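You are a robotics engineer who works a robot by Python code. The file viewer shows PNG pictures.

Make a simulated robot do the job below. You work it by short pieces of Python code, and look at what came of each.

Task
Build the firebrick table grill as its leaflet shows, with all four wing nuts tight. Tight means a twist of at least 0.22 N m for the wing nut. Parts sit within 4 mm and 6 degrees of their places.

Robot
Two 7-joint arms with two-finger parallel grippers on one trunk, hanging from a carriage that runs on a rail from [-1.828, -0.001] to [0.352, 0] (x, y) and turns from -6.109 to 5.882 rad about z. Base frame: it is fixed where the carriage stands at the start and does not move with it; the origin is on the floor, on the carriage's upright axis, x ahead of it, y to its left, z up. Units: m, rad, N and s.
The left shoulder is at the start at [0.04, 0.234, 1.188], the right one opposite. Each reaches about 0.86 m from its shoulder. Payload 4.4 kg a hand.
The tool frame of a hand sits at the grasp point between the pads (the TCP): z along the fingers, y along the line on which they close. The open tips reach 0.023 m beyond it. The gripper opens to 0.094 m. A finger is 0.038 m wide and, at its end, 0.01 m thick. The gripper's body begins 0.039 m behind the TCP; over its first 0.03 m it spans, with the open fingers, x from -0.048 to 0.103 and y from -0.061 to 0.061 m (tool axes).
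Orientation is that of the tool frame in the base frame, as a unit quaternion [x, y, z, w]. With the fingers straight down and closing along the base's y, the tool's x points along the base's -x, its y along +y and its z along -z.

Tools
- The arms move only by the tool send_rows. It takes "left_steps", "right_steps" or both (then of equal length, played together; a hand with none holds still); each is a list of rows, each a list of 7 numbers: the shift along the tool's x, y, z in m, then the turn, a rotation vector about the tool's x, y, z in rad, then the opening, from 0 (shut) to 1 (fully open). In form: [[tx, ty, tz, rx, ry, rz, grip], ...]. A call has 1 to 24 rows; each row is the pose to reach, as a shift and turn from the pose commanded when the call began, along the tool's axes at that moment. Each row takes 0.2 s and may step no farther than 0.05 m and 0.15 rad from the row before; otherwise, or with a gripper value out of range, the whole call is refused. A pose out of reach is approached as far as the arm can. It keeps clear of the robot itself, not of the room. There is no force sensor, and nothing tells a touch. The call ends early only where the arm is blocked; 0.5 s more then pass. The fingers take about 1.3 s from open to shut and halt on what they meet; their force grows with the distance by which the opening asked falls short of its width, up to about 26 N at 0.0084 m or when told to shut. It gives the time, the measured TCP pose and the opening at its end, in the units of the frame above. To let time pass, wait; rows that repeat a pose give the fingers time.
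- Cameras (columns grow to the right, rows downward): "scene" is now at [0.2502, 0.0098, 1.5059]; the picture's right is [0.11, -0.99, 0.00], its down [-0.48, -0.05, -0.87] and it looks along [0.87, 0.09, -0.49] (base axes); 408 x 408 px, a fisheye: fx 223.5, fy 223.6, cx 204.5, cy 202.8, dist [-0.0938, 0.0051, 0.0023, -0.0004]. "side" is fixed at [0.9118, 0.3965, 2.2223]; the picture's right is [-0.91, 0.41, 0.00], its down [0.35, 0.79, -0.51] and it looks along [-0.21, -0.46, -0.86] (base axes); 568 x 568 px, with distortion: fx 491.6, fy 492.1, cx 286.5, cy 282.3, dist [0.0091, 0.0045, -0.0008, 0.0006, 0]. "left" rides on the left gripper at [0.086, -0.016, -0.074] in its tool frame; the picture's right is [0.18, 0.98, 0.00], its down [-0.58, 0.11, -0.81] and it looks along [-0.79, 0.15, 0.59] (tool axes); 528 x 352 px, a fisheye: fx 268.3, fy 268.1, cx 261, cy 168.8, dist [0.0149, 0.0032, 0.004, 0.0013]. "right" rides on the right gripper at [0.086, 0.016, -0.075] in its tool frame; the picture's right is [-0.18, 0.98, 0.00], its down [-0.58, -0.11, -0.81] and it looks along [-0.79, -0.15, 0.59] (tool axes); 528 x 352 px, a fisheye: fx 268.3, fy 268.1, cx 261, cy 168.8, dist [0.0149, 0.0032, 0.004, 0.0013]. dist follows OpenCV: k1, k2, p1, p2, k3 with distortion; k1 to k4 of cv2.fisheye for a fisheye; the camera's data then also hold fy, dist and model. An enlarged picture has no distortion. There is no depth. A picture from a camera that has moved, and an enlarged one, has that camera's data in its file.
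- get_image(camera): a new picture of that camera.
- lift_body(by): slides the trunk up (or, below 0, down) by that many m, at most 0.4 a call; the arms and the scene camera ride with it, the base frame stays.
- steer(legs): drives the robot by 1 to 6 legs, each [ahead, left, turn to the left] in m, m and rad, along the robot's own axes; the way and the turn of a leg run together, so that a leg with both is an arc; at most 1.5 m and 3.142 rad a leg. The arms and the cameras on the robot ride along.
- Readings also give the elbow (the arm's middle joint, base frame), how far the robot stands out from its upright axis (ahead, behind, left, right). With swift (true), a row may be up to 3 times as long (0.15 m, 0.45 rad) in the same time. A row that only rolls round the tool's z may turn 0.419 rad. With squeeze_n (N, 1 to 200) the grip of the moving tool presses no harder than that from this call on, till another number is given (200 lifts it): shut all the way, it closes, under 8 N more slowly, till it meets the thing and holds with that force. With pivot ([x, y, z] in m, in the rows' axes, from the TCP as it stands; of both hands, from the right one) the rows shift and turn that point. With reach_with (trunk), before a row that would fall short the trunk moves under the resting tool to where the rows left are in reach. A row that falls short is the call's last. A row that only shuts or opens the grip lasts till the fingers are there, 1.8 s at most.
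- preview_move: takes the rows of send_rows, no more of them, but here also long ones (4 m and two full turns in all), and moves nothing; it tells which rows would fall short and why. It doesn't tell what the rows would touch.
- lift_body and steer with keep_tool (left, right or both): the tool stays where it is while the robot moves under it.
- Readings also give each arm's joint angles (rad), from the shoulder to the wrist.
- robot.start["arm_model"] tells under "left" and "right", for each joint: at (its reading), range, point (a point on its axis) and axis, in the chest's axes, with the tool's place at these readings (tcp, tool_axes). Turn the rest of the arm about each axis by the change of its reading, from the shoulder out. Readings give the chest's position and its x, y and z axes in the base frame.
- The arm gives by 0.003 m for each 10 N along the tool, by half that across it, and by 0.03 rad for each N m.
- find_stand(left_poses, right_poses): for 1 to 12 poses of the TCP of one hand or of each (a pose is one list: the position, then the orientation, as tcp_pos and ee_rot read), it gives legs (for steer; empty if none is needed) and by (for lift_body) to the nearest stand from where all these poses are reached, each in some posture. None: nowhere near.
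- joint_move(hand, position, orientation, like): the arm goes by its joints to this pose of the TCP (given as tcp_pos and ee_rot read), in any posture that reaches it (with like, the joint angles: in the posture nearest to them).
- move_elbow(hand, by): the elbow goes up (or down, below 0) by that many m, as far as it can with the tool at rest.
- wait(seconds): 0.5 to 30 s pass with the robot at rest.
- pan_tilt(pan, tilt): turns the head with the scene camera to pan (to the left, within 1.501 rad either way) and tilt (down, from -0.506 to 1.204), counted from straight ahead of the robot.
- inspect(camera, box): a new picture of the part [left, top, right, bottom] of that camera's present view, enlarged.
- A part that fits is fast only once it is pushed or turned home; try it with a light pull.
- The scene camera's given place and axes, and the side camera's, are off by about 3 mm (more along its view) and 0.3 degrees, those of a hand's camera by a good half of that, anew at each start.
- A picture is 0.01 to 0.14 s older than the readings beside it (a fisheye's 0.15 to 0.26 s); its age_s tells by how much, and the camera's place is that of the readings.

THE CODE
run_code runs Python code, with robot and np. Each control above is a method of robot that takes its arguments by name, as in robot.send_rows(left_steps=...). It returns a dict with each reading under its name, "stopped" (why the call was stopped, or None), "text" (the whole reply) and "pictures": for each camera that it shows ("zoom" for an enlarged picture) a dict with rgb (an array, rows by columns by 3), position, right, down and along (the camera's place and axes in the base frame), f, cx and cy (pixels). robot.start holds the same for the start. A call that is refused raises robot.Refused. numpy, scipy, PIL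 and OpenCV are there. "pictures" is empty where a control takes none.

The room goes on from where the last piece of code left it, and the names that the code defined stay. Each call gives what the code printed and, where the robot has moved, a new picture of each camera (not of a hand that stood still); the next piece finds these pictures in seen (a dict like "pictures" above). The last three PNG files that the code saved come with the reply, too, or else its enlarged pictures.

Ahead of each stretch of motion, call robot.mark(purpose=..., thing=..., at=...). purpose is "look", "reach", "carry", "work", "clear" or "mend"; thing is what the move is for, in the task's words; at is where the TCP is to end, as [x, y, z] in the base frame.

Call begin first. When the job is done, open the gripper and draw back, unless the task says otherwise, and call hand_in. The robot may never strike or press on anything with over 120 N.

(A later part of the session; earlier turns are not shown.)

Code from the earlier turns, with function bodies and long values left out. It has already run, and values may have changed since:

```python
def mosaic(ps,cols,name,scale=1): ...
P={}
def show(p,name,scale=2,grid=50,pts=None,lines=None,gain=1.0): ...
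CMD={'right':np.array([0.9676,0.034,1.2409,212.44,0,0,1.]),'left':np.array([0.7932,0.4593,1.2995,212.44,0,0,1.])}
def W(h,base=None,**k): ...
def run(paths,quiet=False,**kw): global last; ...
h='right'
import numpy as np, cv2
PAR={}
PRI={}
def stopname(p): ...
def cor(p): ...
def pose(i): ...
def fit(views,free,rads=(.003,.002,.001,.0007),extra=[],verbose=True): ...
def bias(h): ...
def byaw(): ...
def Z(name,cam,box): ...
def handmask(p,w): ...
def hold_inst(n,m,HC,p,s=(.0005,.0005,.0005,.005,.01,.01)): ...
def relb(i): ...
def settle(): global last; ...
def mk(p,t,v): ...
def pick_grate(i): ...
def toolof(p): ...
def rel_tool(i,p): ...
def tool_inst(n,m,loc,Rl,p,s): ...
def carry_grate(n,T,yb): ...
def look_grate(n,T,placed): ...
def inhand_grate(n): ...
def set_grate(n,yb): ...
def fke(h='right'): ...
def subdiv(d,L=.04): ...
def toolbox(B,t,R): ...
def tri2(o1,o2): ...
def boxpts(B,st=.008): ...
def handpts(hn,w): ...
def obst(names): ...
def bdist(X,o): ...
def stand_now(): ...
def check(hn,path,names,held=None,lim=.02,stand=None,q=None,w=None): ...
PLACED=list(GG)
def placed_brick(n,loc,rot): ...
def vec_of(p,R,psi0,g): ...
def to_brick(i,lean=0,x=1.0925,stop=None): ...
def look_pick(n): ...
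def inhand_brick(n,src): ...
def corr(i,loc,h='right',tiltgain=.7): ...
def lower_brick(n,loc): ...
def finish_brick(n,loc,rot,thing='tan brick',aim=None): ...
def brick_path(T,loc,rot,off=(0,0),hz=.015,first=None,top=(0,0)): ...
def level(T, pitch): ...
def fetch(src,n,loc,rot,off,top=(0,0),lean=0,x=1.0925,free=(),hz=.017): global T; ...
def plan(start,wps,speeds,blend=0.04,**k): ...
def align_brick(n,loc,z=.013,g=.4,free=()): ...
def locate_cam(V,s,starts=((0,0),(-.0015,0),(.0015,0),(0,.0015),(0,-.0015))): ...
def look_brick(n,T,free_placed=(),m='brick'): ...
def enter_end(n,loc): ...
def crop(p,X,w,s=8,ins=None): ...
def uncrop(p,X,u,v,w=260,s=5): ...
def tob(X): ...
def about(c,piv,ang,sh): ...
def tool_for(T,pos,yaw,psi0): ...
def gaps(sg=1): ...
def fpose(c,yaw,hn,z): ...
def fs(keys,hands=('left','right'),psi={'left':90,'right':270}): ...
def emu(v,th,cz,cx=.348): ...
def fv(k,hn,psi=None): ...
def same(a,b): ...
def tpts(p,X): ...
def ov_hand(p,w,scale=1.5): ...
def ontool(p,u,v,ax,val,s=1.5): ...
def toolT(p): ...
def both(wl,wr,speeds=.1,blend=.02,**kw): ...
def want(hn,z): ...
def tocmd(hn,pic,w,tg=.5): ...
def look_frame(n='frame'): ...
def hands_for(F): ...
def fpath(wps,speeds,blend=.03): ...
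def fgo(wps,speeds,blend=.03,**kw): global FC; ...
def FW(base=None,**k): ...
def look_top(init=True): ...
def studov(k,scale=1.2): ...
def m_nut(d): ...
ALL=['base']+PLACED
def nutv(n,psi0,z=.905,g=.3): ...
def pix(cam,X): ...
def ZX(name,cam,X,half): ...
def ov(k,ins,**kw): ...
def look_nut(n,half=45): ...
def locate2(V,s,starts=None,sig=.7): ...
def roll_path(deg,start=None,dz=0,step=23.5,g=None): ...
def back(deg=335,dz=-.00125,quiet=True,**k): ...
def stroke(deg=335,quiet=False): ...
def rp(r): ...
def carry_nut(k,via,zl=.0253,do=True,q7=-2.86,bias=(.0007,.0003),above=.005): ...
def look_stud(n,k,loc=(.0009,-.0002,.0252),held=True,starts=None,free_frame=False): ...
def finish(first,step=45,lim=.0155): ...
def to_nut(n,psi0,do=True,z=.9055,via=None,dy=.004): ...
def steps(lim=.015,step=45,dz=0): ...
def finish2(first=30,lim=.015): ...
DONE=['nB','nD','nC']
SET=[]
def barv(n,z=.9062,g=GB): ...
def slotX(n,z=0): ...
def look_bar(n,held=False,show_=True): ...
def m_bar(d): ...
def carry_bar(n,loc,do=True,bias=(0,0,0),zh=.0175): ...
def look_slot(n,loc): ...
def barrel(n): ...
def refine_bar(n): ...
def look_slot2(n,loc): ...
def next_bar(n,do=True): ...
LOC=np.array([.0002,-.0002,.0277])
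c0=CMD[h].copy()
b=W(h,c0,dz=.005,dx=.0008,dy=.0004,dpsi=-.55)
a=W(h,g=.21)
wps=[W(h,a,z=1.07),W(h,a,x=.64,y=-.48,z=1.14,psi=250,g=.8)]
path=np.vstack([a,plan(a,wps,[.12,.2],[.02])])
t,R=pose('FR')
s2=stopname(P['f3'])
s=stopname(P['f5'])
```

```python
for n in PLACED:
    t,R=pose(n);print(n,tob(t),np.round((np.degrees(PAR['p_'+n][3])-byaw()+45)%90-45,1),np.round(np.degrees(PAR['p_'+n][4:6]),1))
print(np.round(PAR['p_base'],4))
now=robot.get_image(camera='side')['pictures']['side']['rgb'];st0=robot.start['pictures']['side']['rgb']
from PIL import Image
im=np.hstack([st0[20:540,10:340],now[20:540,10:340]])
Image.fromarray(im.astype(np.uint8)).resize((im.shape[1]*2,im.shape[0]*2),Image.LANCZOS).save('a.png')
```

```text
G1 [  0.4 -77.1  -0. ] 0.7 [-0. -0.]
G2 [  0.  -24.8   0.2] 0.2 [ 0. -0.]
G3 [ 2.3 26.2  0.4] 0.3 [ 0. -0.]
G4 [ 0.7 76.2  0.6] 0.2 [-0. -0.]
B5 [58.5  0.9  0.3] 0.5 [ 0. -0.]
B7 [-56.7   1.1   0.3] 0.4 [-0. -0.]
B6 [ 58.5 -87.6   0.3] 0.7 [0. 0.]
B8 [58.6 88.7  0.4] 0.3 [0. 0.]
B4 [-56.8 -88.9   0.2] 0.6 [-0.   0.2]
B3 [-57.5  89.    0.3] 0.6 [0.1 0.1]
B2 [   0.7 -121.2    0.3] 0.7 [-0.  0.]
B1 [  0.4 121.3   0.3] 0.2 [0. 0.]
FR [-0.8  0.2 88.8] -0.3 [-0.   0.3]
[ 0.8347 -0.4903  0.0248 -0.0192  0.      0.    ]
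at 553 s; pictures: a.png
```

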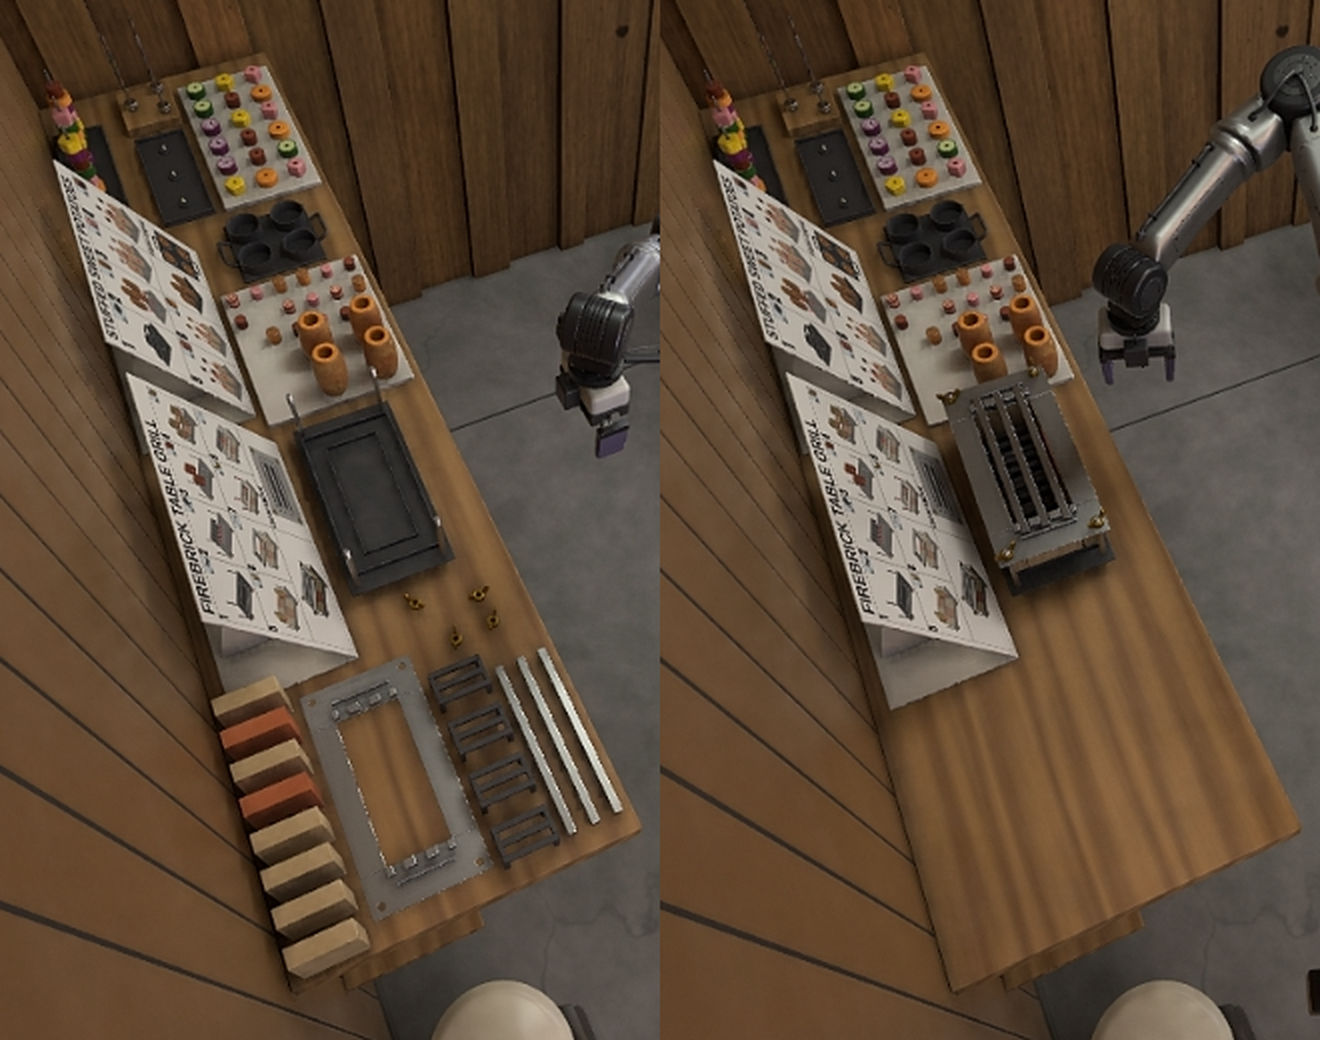

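Request:
hand_in()

```text
Handed in.
```

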